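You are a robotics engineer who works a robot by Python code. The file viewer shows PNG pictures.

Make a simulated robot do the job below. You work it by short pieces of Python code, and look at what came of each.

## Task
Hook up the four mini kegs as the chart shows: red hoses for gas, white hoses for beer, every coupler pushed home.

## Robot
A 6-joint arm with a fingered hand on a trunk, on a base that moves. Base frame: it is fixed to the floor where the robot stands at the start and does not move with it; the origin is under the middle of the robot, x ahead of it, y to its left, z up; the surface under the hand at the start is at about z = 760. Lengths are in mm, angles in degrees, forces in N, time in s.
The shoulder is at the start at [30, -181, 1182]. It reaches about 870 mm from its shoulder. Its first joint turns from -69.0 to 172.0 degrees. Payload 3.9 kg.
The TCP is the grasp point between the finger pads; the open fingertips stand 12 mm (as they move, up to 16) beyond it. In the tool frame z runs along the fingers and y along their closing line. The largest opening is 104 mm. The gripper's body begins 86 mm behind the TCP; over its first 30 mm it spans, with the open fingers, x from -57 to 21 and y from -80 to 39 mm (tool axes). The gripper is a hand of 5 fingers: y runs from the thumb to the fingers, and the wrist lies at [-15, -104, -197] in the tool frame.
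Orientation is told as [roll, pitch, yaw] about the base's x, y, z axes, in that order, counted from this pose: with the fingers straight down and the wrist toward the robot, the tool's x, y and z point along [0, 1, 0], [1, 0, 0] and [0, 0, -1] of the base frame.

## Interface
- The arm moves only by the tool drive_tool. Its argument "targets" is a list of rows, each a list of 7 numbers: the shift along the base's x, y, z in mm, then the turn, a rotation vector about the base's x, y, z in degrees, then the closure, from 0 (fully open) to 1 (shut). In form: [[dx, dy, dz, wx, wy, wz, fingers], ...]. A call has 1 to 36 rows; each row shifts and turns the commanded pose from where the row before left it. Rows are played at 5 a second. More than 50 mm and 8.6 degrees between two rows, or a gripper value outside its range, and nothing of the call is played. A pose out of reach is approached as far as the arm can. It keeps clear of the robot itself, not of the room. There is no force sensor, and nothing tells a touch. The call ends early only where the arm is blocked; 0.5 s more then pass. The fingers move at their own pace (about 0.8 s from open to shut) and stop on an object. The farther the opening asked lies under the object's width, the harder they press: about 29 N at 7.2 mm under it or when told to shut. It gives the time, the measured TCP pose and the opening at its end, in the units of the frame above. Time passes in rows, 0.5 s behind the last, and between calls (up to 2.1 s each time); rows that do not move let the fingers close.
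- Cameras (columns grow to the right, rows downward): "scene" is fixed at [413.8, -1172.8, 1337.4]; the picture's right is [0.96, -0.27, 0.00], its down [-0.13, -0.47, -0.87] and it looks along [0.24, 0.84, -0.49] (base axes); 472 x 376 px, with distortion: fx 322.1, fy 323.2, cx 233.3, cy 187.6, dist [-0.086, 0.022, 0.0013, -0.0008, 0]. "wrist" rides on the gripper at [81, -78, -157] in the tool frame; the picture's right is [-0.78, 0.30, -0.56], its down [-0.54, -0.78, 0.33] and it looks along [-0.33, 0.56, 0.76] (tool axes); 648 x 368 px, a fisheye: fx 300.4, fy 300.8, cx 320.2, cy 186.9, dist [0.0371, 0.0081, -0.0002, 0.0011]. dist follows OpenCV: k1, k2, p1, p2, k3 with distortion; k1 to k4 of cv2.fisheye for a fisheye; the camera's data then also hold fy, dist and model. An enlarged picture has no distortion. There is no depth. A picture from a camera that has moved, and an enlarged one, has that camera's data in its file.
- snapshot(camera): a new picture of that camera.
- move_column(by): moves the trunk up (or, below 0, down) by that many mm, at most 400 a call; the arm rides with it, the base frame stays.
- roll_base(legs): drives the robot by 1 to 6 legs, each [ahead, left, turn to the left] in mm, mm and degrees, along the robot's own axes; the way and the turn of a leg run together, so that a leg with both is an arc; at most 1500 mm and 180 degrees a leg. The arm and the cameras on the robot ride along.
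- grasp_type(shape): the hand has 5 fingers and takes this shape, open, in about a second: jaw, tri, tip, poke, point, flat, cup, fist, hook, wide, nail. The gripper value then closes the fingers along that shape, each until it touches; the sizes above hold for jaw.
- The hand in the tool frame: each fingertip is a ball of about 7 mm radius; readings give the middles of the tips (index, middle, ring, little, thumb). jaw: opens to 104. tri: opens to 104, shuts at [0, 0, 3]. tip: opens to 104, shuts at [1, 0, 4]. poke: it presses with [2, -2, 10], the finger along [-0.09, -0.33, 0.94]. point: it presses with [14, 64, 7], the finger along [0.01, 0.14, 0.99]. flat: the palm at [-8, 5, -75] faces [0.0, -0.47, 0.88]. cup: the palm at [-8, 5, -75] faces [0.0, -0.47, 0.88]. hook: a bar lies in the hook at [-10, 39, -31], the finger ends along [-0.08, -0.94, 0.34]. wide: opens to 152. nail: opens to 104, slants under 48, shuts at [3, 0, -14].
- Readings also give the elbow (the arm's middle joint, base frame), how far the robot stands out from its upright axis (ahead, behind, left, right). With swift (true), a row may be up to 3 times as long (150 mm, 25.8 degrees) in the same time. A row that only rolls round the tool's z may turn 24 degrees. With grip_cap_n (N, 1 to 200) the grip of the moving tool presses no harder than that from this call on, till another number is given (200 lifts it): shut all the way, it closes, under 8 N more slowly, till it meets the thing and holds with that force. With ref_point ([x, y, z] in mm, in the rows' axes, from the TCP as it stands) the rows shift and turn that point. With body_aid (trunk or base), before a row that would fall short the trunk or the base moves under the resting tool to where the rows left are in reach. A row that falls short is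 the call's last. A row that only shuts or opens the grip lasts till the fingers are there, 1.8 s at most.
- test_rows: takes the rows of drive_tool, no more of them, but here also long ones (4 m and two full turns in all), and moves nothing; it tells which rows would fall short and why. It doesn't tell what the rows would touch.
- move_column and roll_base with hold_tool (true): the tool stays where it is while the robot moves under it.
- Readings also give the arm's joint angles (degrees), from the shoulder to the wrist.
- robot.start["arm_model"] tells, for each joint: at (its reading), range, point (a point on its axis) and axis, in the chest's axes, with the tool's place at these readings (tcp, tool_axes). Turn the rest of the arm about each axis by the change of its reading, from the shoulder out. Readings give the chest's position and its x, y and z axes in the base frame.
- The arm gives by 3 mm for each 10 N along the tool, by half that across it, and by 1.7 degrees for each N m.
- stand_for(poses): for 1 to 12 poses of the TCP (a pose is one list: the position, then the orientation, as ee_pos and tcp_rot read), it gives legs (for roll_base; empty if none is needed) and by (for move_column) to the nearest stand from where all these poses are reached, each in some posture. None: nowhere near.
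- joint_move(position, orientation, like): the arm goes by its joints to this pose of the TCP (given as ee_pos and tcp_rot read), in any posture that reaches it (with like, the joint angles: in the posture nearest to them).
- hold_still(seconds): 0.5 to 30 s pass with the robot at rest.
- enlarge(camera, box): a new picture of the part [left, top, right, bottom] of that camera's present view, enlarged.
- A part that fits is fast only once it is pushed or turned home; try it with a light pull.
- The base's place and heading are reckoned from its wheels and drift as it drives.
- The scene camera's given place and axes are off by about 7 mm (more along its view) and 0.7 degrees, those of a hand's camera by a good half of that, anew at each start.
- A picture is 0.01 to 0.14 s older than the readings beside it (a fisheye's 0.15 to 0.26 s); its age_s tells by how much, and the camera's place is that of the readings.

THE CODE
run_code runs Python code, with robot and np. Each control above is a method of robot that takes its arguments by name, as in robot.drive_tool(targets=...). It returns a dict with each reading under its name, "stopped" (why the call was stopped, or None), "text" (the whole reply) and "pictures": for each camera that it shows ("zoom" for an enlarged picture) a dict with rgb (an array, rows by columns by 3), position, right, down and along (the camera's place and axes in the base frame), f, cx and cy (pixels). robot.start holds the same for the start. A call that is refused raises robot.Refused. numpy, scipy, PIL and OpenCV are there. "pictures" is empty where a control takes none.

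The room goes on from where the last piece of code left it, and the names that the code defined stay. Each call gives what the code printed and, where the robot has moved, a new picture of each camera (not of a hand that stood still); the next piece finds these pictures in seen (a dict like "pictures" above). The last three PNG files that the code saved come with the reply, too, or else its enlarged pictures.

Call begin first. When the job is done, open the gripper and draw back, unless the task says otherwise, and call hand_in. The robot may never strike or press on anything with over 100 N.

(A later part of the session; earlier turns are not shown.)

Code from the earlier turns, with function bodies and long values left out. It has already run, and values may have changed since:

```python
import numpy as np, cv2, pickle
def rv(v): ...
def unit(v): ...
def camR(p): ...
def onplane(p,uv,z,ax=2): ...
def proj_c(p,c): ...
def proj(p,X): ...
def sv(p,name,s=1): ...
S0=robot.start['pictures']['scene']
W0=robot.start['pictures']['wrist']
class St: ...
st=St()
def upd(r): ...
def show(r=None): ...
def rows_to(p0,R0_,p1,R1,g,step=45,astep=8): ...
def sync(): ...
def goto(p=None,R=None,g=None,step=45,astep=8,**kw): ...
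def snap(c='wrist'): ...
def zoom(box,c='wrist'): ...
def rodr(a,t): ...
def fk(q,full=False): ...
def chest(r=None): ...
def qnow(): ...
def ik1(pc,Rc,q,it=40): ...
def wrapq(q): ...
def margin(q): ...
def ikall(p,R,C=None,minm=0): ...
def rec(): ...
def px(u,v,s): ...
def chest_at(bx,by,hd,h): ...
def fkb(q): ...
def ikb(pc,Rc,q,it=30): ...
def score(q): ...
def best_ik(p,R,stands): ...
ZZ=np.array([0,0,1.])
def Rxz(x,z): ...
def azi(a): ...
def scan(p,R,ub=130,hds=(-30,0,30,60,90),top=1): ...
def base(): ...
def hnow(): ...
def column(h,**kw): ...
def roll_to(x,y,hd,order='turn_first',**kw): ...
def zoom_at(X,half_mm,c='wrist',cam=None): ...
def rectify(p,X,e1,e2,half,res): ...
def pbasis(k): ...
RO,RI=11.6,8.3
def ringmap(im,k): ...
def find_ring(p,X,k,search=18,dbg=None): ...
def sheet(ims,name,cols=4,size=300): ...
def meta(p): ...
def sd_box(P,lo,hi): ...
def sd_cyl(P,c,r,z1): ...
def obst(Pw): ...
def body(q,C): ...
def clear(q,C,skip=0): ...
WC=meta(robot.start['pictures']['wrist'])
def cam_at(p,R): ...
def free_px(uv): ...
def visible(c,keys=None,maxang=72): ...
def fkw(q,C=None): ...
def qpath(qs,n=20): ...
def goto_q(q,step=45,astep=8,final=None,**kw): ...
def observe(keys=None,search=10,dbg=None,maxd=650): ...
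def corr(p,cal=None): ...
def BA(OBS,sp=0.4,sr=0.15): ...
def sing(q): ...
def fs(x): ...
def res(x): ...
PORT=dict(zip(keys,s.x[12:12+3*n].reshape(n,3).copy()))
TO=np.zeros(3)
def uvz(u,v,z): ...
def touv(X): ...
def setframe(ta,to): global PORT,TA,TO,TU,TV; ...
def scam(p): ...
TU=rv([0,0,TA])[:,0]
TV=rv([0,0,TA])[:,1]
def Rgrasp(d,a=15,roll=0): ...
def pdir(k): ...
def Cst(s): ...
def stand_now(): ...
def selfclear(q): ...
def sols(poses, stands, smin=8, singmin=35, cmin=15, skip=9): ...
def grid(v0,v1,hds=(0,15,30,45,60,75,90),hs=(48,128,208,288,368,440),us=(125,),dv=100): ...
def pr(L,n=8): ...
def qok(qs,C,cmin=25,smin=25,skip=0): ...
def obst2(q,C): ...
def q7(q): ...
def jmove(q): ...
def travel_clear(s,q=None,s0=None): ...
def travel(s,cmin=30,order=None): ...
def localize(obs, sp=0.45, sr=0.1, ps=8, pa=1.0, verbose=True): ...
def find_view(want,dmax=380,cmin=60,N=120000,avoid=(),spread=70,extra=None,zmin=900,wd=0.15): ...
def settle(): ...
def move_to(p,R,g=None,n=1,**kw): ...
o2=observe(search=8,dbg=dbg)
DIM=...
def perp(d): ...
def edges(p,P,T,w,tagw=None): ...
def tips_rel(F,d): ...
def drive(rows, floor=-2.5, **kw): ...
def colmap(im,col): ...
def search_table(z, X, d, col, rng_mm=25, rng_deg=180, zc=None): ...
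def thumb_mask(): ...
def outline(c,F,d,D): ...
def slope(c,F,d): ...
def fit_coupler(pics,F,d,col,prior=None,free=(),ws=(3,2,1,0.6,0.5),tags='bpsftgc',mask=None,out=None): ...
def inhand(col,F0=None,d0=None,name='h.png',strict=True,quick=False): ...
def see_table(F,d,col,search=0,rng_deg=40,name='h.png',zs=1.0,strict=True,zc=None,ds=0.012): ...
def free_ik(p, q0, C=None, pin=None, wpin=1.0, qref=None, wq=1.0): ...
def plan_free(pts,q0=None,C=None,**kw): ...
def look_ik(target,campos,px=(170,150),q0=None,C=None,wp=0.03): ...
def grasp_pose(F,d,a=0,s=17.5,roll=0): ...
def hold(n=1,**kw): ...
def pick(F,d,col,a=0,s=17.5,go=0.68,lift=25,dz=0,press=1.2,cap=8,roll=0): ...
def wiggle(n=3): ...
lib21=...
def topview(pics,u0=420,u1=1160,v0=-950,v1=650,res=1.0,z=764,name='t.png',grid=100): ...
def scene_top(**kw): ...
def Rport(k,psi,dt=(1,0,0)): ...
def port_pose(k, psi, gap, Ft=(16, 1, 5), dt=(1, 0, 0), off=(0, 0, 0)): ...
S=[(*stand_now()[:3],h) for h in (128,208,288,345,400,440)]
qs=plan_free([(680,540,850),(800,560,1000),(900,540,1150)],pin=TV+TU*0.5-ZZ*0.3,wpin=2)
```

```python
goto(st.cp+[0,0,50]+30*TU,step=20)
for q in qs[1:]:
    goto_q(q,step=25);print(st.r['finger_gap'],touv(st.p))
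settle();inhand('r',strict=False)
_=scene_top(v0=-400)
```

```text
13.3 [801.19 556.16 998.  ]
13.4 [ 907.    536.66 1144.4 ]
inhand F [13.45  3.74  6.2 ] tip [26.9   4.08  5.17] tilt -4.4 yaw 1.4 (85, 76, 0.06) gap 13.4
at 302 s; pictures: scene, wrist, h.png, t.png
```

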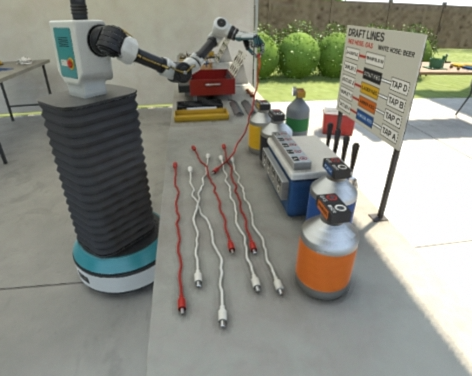

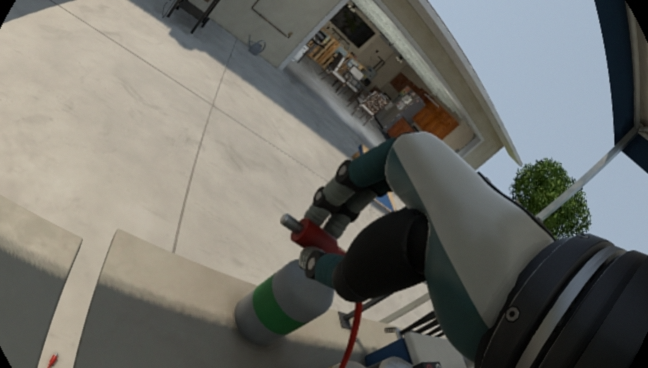

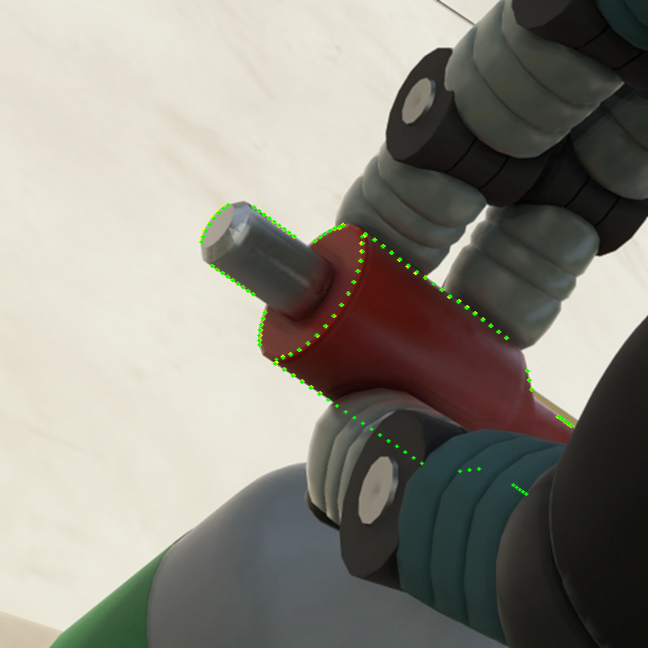

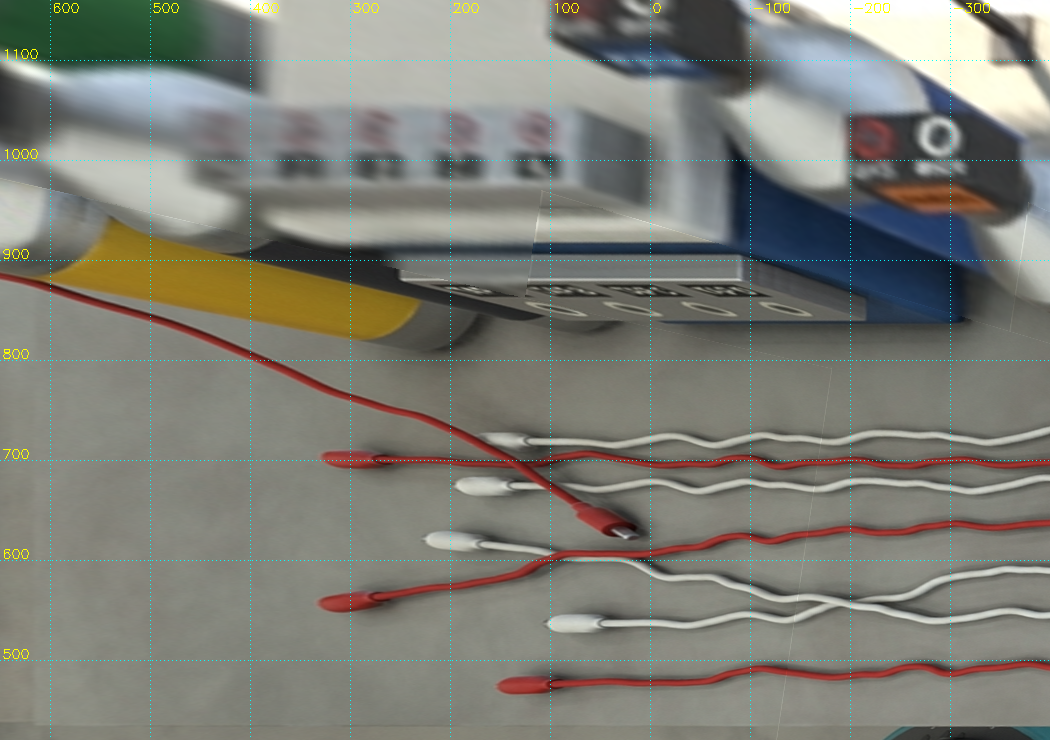

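```python
hold(2,grip_cap_n=14)
qs=plan_free([(760,520,1150),(690,510,1280),(680,510,1380)],pin=ZZ+0.5*TV,wpin=3)
```

```text
[ 23.   8. 119. -40. -74.  89.] [ 760.  520. 1150.] pin [0.1 0.5 0.8] [127. 129.  86.]
[ 17.   7. 125. -70. -45. 111.] [ 690.  510. 1280.] pin [-0.4  0.4  0.8] [118.  88.  60.]
[ 30.   7. 120. -80. -42. 108.] [ 680.  510. 1380.] pin [-0.5  0.5  0.7] [118.  88.  60.]
at 303 s; pictures: scene, wrist
```

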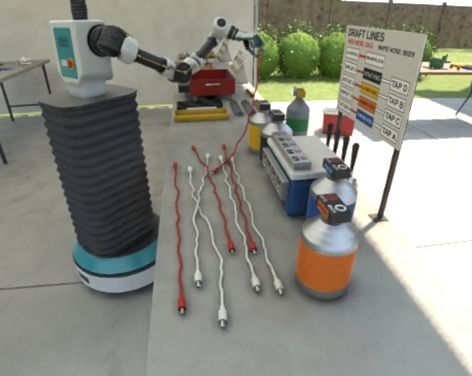

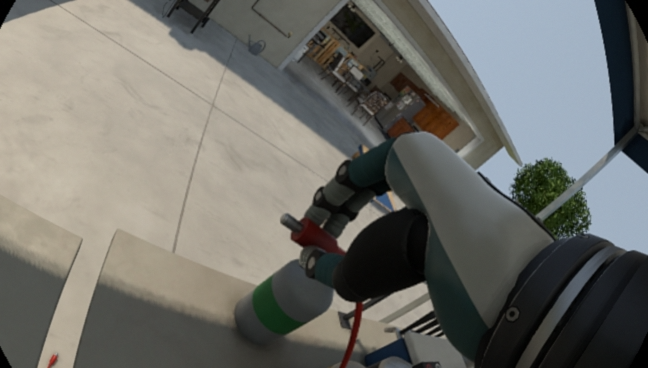

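```python
for q in qs:
    goto_q(q,step=25,astep=6);print(st.r['finger_gap'],touv(st.p))
settle();inhand('r',strict=False)
_=scene_top(v0=-400)
```

```text
13.0 [ 764.79  515.97 1145.4 ]
12.7 [ 693.22  505.05 1279.7 ]
12.7 [ 683.57  505.31 1377.9 ]
inhand F [14.47  2.3   6.65] tip [27.94  3.24  6.77] tilt 0.5 yaw 4.0 (84, 73, 0.039) gap 12.7
at 314 s; pictures: scene, wrist, h.png, t.png
```

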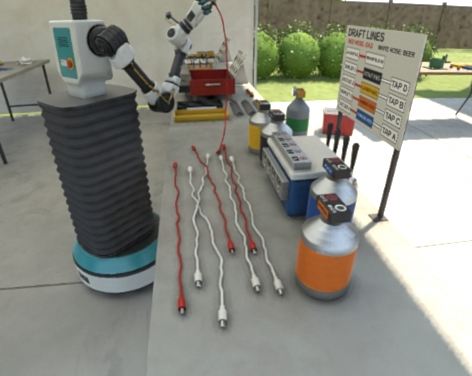

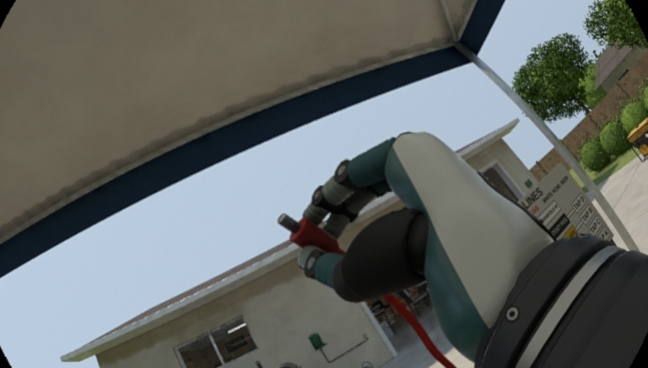

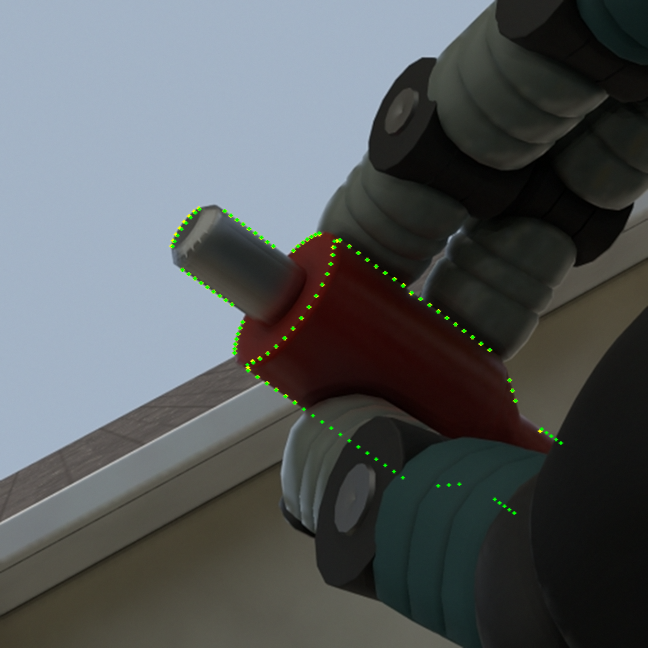

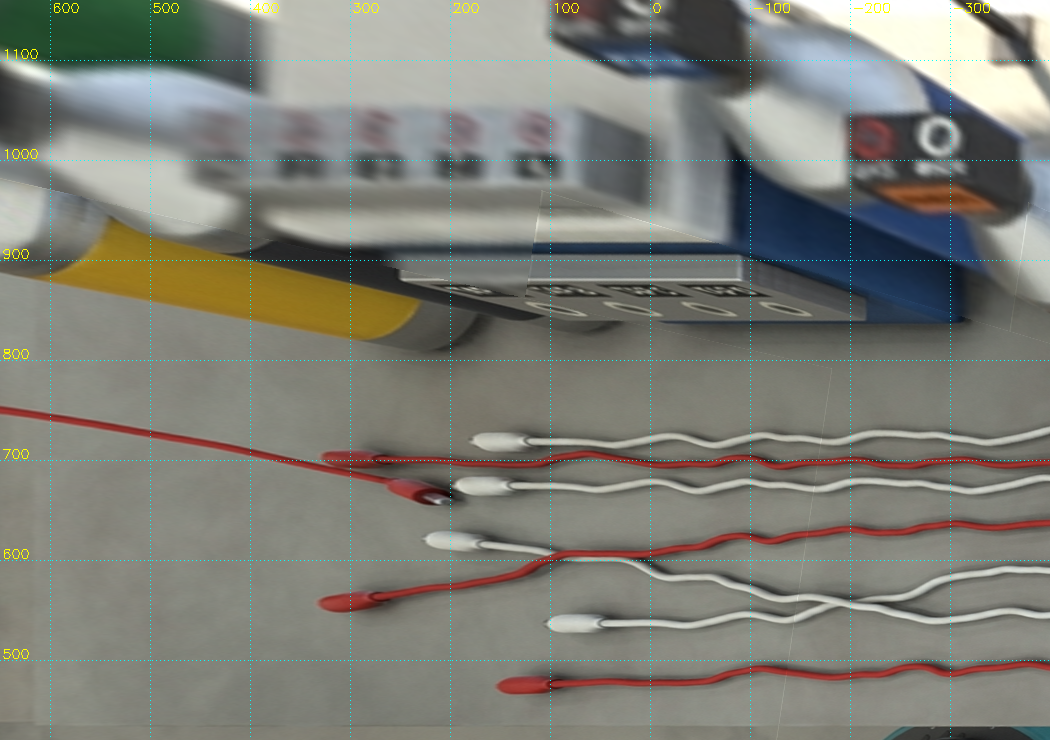

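```python
q=plan_free([(645,505,1440)],pin=ZZ+0.5*TV,wpin=3)[0]
goto_q(q,step=12,astep=4);settle();print(st.r['finger_gap'],touv(st.p))
_=scene_top(v0=-200)
sv(zoom([160,0,330,230],'scene'),'b.png',2)
```

```text
[  39.    7.  111. -114.  -46.  118.] [ 645.  505. 1440.] pin [-0.4  0.7  0.6] [143.  92. 105.]
12.7 [ 648.72  502.37 1437.  ]
at 322 s; pictures: scene, wrist, t.png, b.png
```

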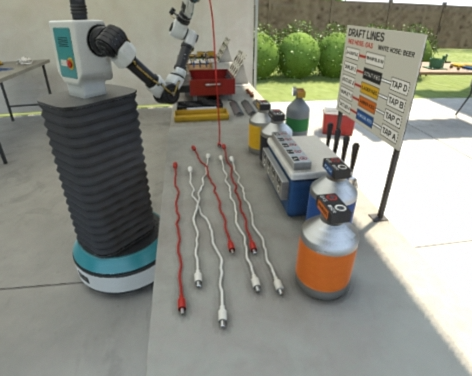

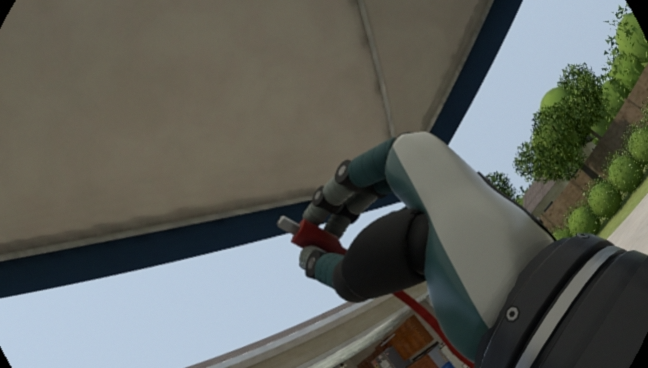

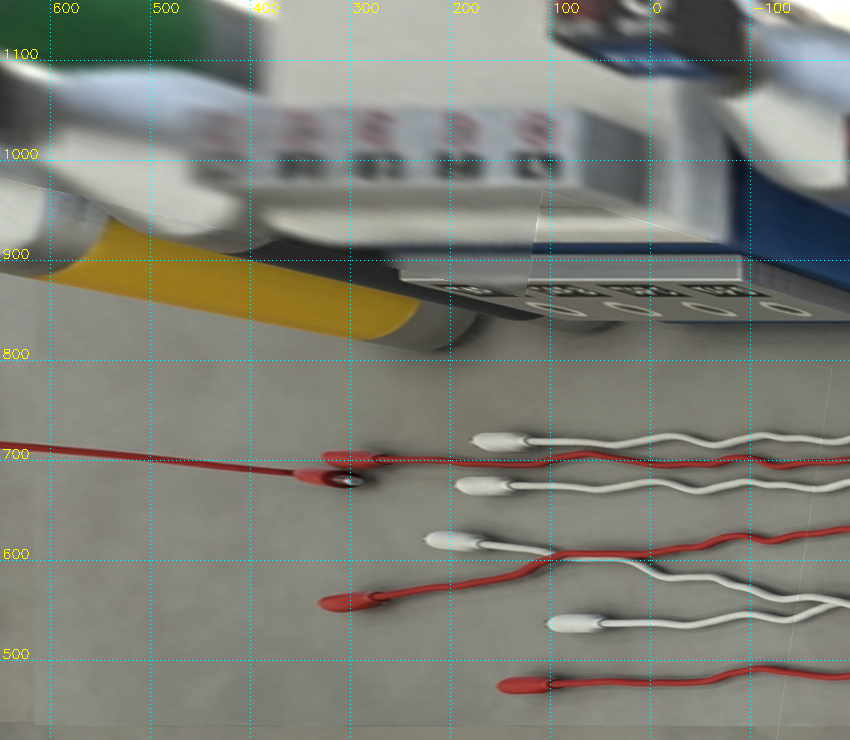

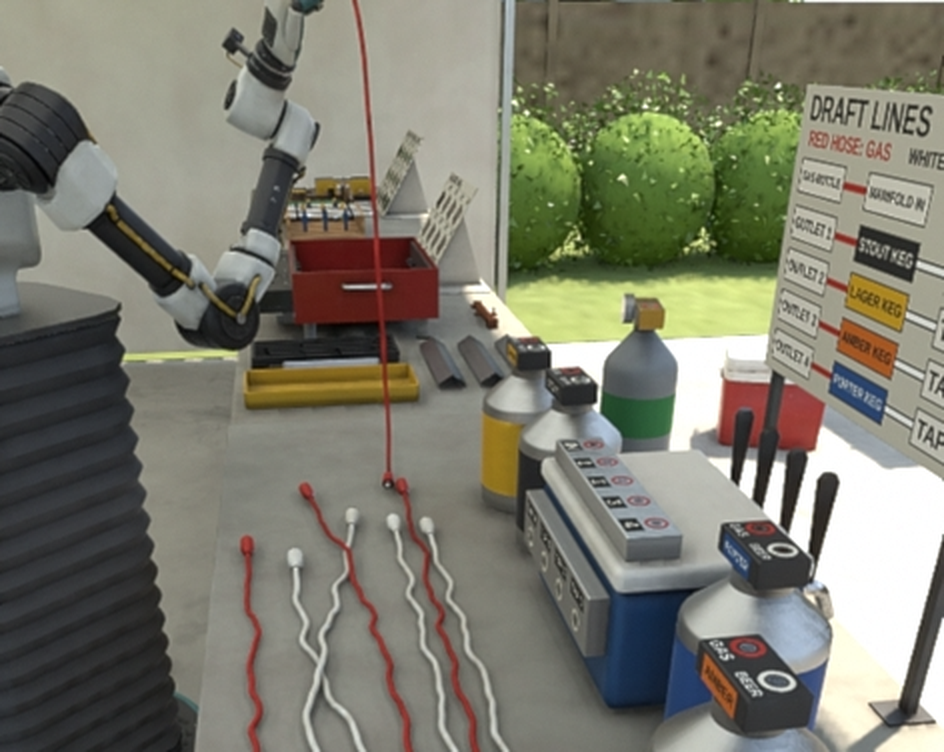

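```python
qq=plan_free([(630,570,1410),(605,650,1400)],pin=ZZ+0.5*TV,wpin=2)
if min(qok([qnow()]+qq,chest())[1:])>30:
    for q in qq: goto_q(q,step=12,astep=4);print(st.r['finger_gap'],touv(st.p))
settle()
_=scene_top(v0=-200)
sv(zoom([185,115,245,165],'scene'),'b.png',2)
```

```text
[  34.    7.  107. -134.  -42.  137.] [ 630.  570. 1410.] pin [-0.5  0.8  0.4] [157. 128. 130.]
[  33.    6.  109. -145.  -23.  153.] [ 605.  650. 1400.] pin [-0.7  0.7  0.2] [152.  93. 119.]
12.7 [ 635.68  565.23 1406.4 ]
13.0 [ 611.5   646.22 1395.1 ]
at 333 s; pictures: scene, wrist, t.png, b.png
```

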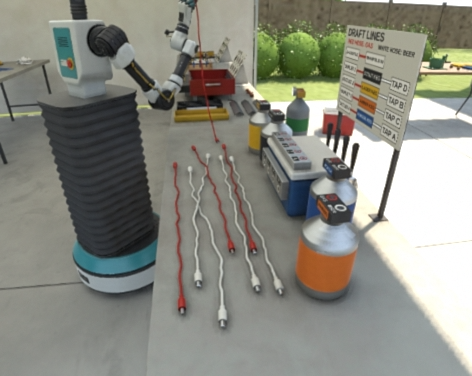

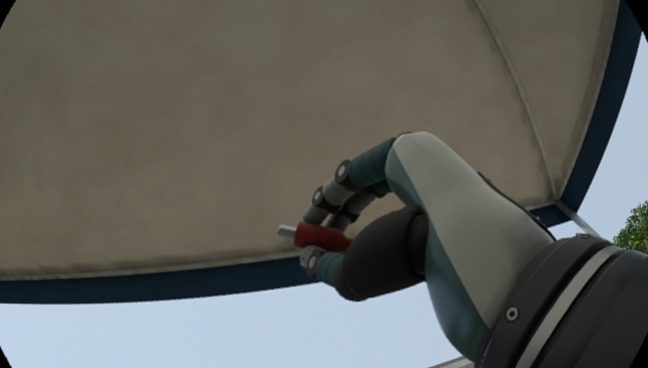

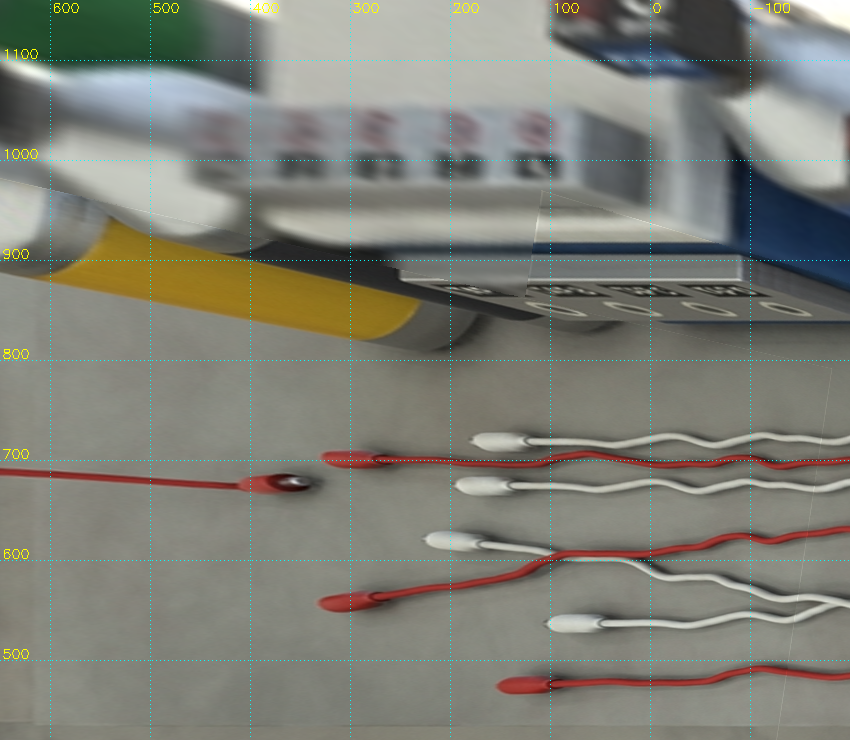

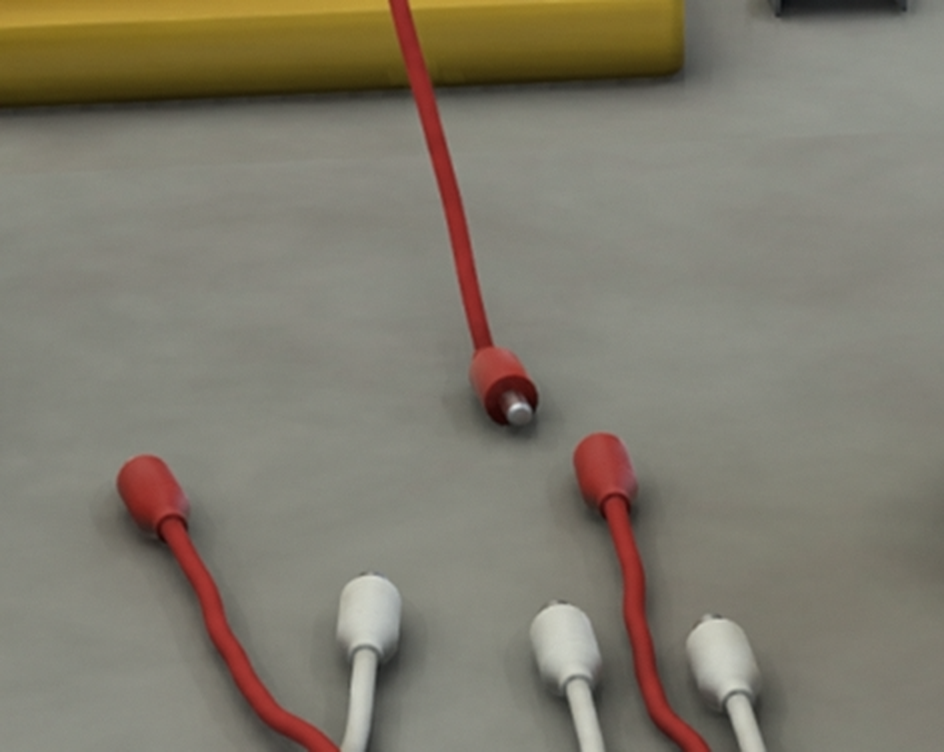

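```python
for q in [qq[0],qs[1],qs[0]]:
    goto_q(q,step=20,astep=6);print(st.r['finger_gap'],touv(st.p))
settle();inhand('r',np.array([14,-2,6.]),unit([1,-0.3,0]),strict=False);print(st.r['fingertips'])
_=scene_top(v0=-200)
```

```text
10.3 [ 634.82  567.52 1409.6 ]
9.6 [ 693.75  504.22 1276.4 ]
7.1 [ 764.2  517.2 1147.5]
inhand F [ 8.69  2.91 16.28] tip [16.79  2.57 27.08] tilt 53.1 yaw -1.4 (60, 60, 0.015) gap 7.0
[[9.9, 13.7, 4.5], [-9.3, 10.2, 3.9], [-25.0, -5.1, -65.0], [-36.9, -4.9, -71.2], [-1.7, -12.3, 2.7]]
at 346 s; pictures: scene, wrist, h.png, t.png
```

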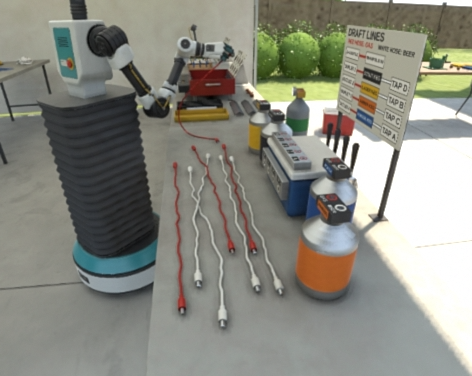

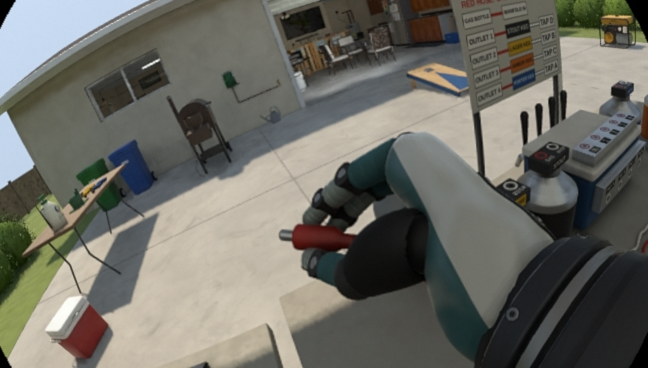

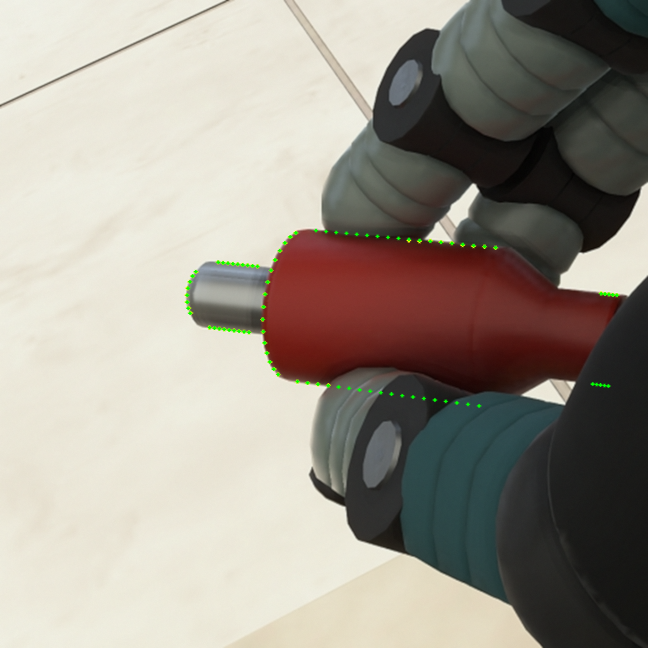

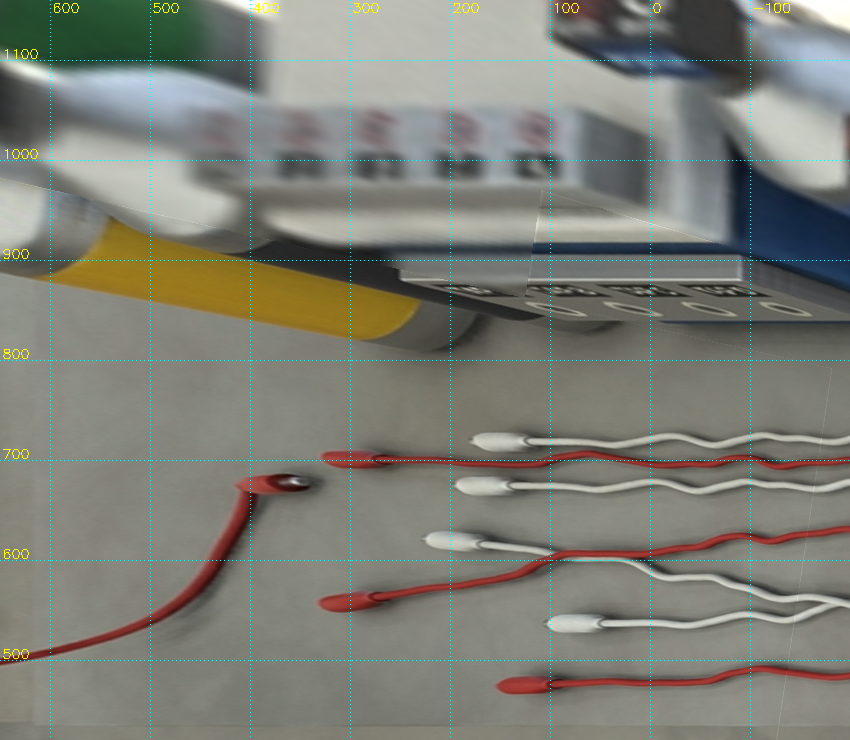

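```python
ims=[]
for i in range(3):
    upd(robot.hold_still(seconds=2));ims.append(inhand('r',name=None,strict=False))
print(st.r['fingertips'])
uv=proj(scam(S0),st.p);sv(zoom([uv[0]-65,max(0,uv[1]-30),uv[0]+25,uv[1]+100],'scene'),'b.png',2)
sheet(ims,'a.png',cols=3,size=500)
```

```text
inhand F [ 8.95  2.88 15.76] tip [16.82  2.49 26.72] tilt 54.3 yaw -1.7 (61, 61, 0.016) gap 6.8
inhand F [ 8.85  3.02 16.08] tip [16.73  2.61 27.04] tilt 54.3 yaw -1.7 (60, 60, 0.007) gap 6.8
inhand F [ 8.86  3.12 16.25] tip [16.74  2.7  27.2 ] tilt 54.3 yaw -1.8 (60, 60, 0.012) gap 6.8
[[9.9, 13.7, 4.5], [-9.3, 10.2, 3.9], [-25.0, -5.1, -65.0], [-36.9, -4.9, -71.2], [-1.3, -11.6, 3.4]]
at 361 s; pictures: scene, wrist, b.png, a.png
```

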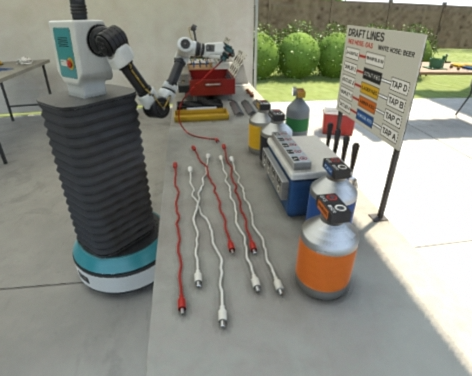

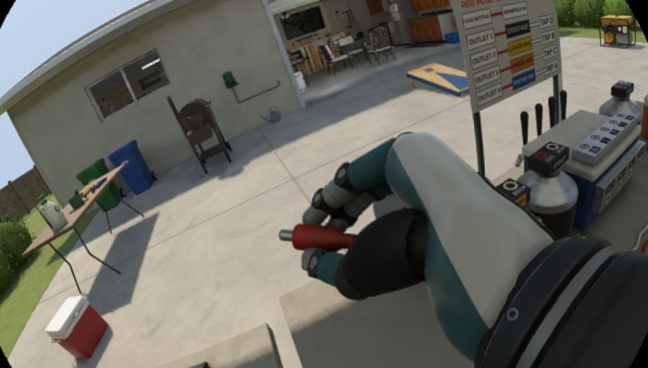

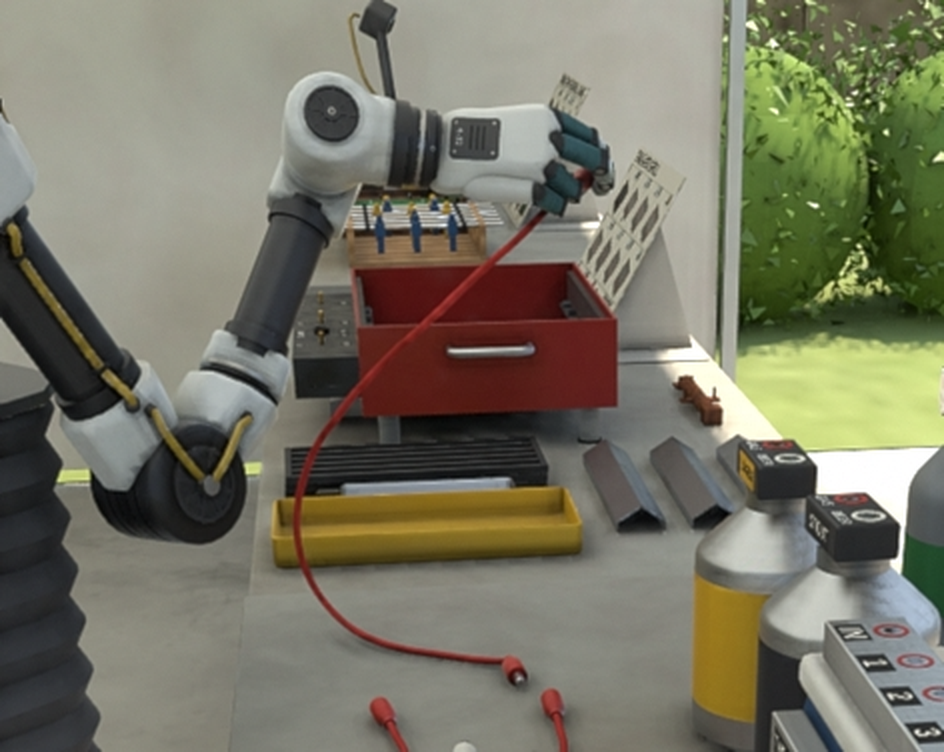

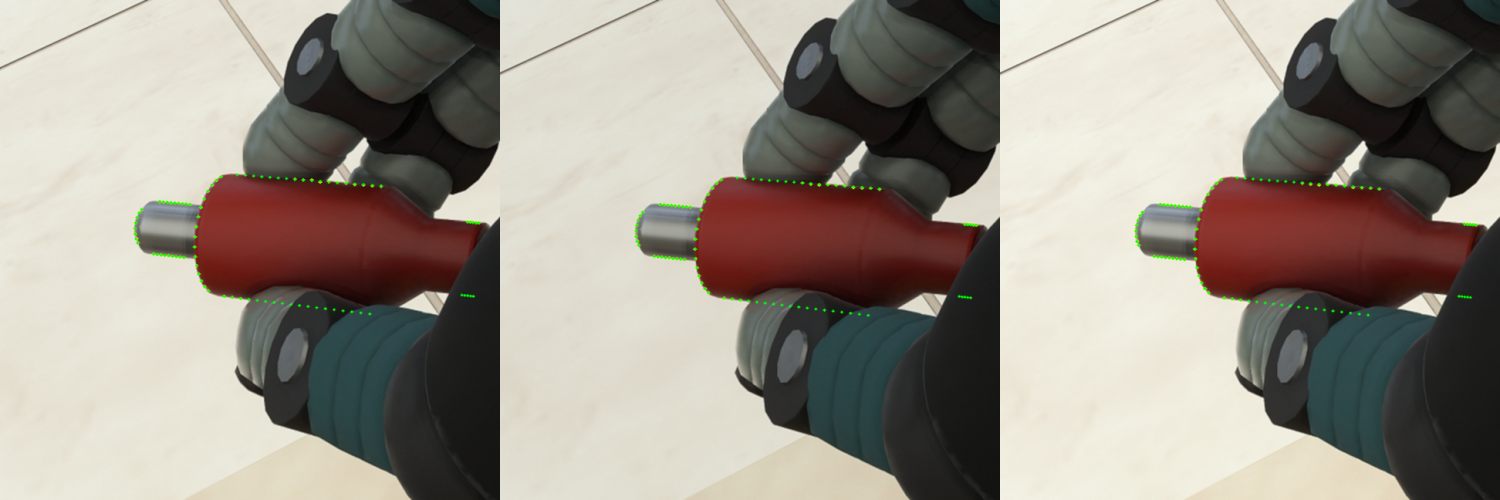

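```python
def opts(k,psis,S,gaps=(0,50,120),n=2,**kw):
    out=[]
    for psi in psis:
        L=sols([port_pose(k,psi,g,st.Ft,st.dt) for g in gaps],S,cmin=kw.pop('cmin',0),**kw); L=[l for l in L if l[2][0][4]*qnow()[4]>0]
        if L: print('psi',psi);pr(L,n)
        out+=[(psi,l) for l in L]
    return out
print(qnow(),hnow())
O=opts('LG',range(-150,91,30),[(*stand_now()[:3],h) for h in (345,)])
for psi,l in O: print(psi,np.round(qok([qnow(),l[2][-1]],chest())))
```

```text
[ 23.7   7.6 119.1 -40.2 -74.3  89.6] 345.0
psi -120
9 (119, 409, 45, 345) [  50.   34.   52.  -29. -100.   32.] [  63.   34.   52.  -36. -106.   20.] 58
psi -90
24 (119, 409, 45, 345) [-42. 120.  95.  55. -63.  80.] [-23. 120.  97.  62. -72.  64.] 58
11 (119, 409, 45, 345) [ 28.  44.  83.  -8. -94.  17.] [  44.   44.   83.  -11. -104.    4.] 58
-120 [123.  91.  87.]
-90 [31.  2. 87.]
-90 [118.  96.  87.]
at 361 s; pictures: none, as the robot has not moved
```

```python
O=opts('LG',range(-135,1,15),[(*stand_now()[:3],h) for h in (400,450)],n=3)
```

```text
psi -120
12 (119, 409, 45, 400) [ 47.  32.  45. -30. -94.  38.] [  56.   34.   51.  -33. -103.   26.] 58
psi -105
17 (119, 409, 45, 450) [ 33.  33.  57. -23. -85.  32.] [ 40.  36.  67. -22. -98.  21.] 58
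13 (119, 409, 45, 400) [ 35.  35.  64. -21. -92.  28.] [  46.   37.   69.  -23. -102.   16.] 58
psi -90
20 (119, 409, 45, 450) [ 22.  37.  72. -14. -81.  24.] [ 30.  42.  81. -10. -95.  15.] 58
16 (119, 409, 45, 400) [ 24.  40.  78. -11. -87.  21.] [ 36.  44.  83.  -9. -99.  10.] 58
11 (119, 409, 45, 400) [-55. 125.  91.  54. -55.  89.] [-33. 121.  96.  59. -67.  71.] 58
psi -75
27 (119, 409, 45, 450) [ 11.  44.  83.  -3. -73.  19.] [ 18.  53.  93.   7. -88.  14.] 58
22 (119, 409, 45, 400) [ 12.  49.  89.   2. -79.  18.] [ 23.  55.  95.   9. -93.  11.] 58
18 (119, 409, 45, 400) [-48. 113.  96.  35. -53.  80.] [-21. 105. 102.  44. -67.  55.] 58
at 361 s; pictures: none, as the robot has not moved
```

```python
column(450)
psi=-75
l=[l for p_,l in O if p_==psi and l[1][3]==450][0];print(qok([qnow(),l[2][-1]],chest()))
goto_q(l[2][-1],step=20,astep=5,final=port_pose('LG',psi,120,st.Ft,st.dt));settle()
inhand('r',strict=False)
dbg=[];o1=observe(search=8,dbg=dbg);localize([o1],ps=2,pa=0.3)
sv(zoom([170,30,330,170],'scene'),'b.png',2)
```

```text
(np.float64(123.71167525758082), np.float64(76.32788496113317), np.float64(84.30054994451058))
inhand F [10.84  0.75 15.79] tip [18.71 -0.46 26.69] tilt 54.2 yaw -5.1 (68, 64, 0.016) gap 6.2
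loc [['bot', 'LG', 'LB', 'SG', 'SB', 'IN']] shift [-1.49  1.09  0.  ] dyaw 0.05 maxres 1.0
at 377 s; pictures: scene, wrist, h.png, b.png
```

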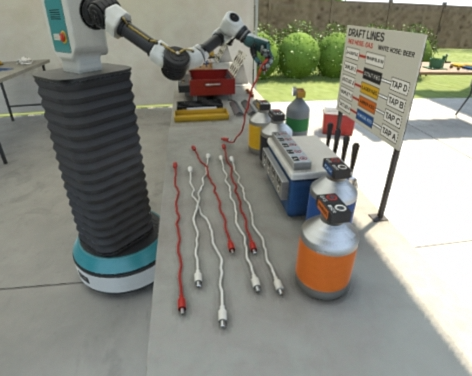

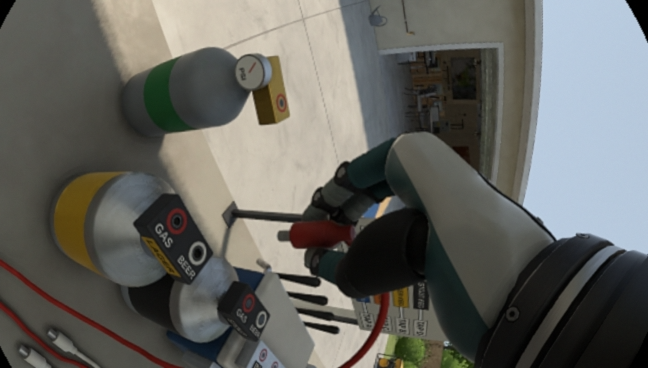

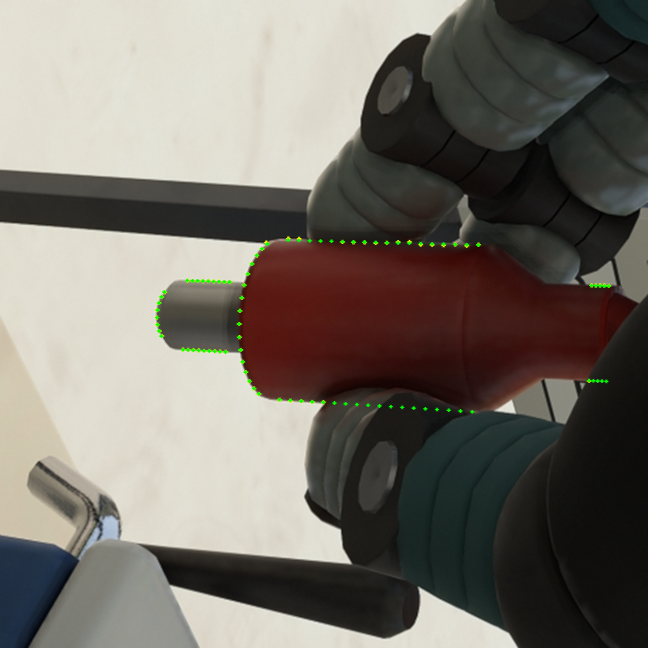

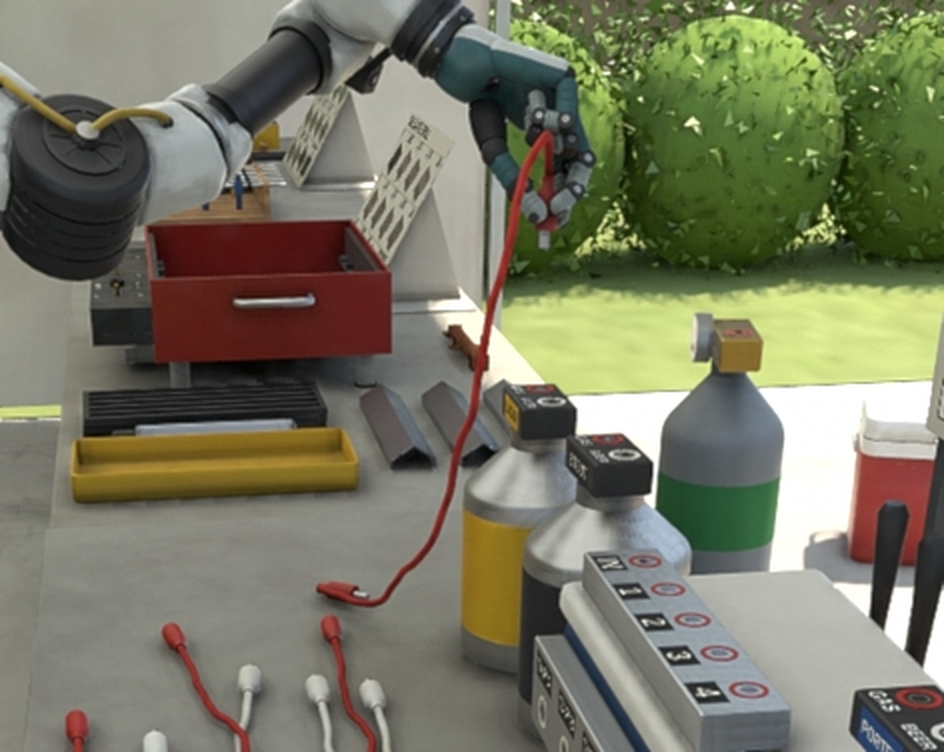

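```python
lib23=r'''
def scene_zoom(X,hw=26):
    uv=proj(scam(S0),X); return scam(zoom([uv[0]-hw,max(0,uv[1]-hw*0.8),uv[0]+hw,uv[1]+hw*0.8],'scene'))
def mark(im,p,X,col=(0,255,255),r=2):
    for u in np.atleast_2d(proj(p,np.atleast_2d(X))): cv2.circle(im,tuple(np.round(u*8).astype(int)),int(r*8),col,-1,cv2.LINE_AA,3)
def circ(X,k,r,n=36):
    e1,e2=pbasis(k); t=np.linspace(0,2*np.pi,n,endpoint=False); return X+r*(np.cos(t)[:,None]*e1+np.sin(t)[:,None]*e2)
def rel(k,X):
    v=np.array(X)-PORT[k]; return v@np.array([TU,TV,ZZ]).T
def check(k,col,name='c.png',fit=True,ring=True):
    # where the pin is against the port: wrist picture and scene picture, with the estimate drawn in
    im=inhand(col,name=None,strict=False) if fit else None
    if not fit: st.hz=corr(zoom_at(st.p+st.R@st.Ft,36,cam=corr(snap()))); im=st.hz['rgb'].copy()
    F=st.p+st.R@st.Ft; d=st.R@st.dt; z=st.hz; out=None
    if visible(z|{'model':'fisheye',**{a:WC[a] for a in('f','fy','cx','cy','dist')}},[k],80) and ring:
        zz=corr(zoom_at(PORT[k]-10*pdir(k),36,cam=corr(snap()))); f=find_ring(zz,PORT[k],k,search=4)
        if f: out=f['Y']; print('ring seen at',rel(k,f['Y']),'rad',round(f['rad'],2),'rms',round(f['rms'],2),f['n'])
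        im=zz['rgb'].copy(); P,_,_=outline(zz['position'],F,d,dict(DIM[col],front=slope(zz['position'],F,d))); mark(im,zz,P,(0,255,0),1.2); mark(im,zz,circ(PORT[k],k,RO),r=1.2)
    zs=scene_zoom(PORT[k]-15*pdir(k)); s=4; ims=cv2.resize(zs['rgb'],None,fx=s,fy=s,interpolation=cv2.INTER_CUBIC)
    z4=dict(zs,f=zs['f']*s,cx=(zs['cx']+.5)*s-.5,cy=(zs['cy']+.5)*s-.5)
    P,_,G=outline(zs['position'],F,d,dict(DIM[col],front=slope(zs['position'],F,d))); mark(ims,z4,P[np.isin(G,list('bpt'))][::2],(0,255,0),1.5); mark(ims,z4,circ(PORT[k],k,RO,16),r=1.5)
    u=proj(z4,PORT[k]-15*pdir(k)); w=int(np.linalg.norm(proj(z4,PORT[k]-15*pdir(k)+[0,0,38])-u)); crop=cv2.getRectSubPix(ims,(2*w,2*w),tuple(map(float,u)))
    st.zs=zs; print('tip',rel(k,F+13.5*d),'face',rel(k,F),'axis off',np.degrees(np.cross(pdir(k),d))@np.array([TU,TV,ZZ]).T)
    if name: sheet([im,crop],name,cols=2,size=700)
    return out
'''
open('lib23.py','w').write(lib23); exec(lib23)
move_to(*port_pose('LG',psi,60,st.Ft,st.dt),step=20);settle();inhand('r',name=None)
o2=observe(['LG','LB','bot','SG'],search=5)
move_to(*port_pose('LG',psi,26,st.Ft,st.dt),step=12);settle()
o3=observe(['LG','LB','bot'],search=5);localize([o1,o2,o3],ps=3,pa=0.3)
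check('LG','r')
```

```text
inhand F [ 9.19  2.79 26.32] tip [ 8.14  5.95 39.41] tilt 94.6 yaw 13.5 (29, 24, 0.042) gap 3.3
Traceback (most recent call last):
  File "code62", line 29, in <module>
    move_to(*port_pose('LG',psi,60,st.Ft,st.dt),step=20);settle();inhand('r',name=None)
                                                                  ~~~~~~^^^^^^^^^^^^^^^
AssertionError: bad in-hand fit
at 379 s; pictures: scene, wrist, 636_zoom.png
```

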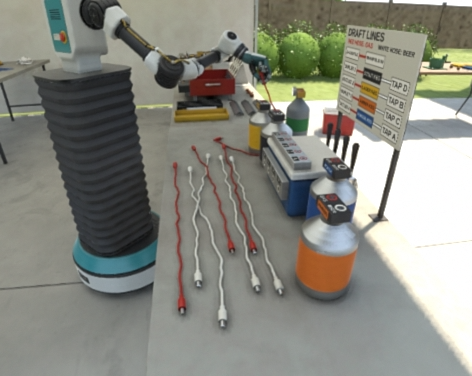

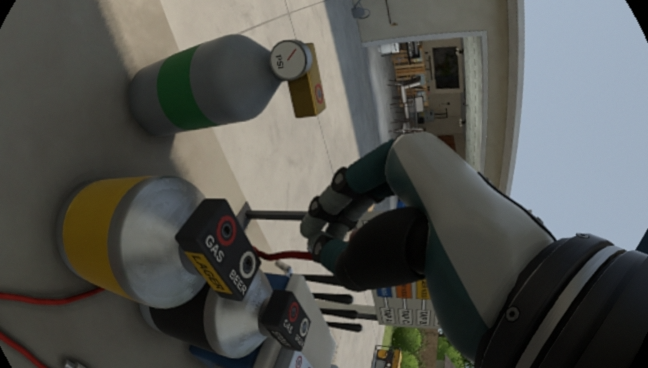

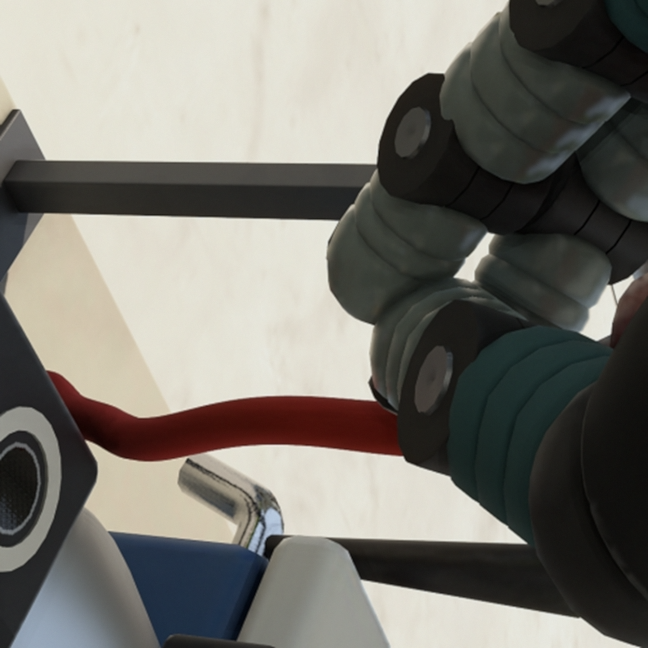

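```python
upd(robot.hold_still(seconds=1.5))
sv(zoom([190,40,330,170],'scene'),'a.png',2)
goto(g=0.6);goto(st.cp+[0,0,110]);settle()
sv(zoom([190,40,330,170],'scene'),'b.png',2)
sv(snap(),'c.png',2)
```

```text
at 384 s; pictures: scene, wrist, a.png, b.png, c.png
```

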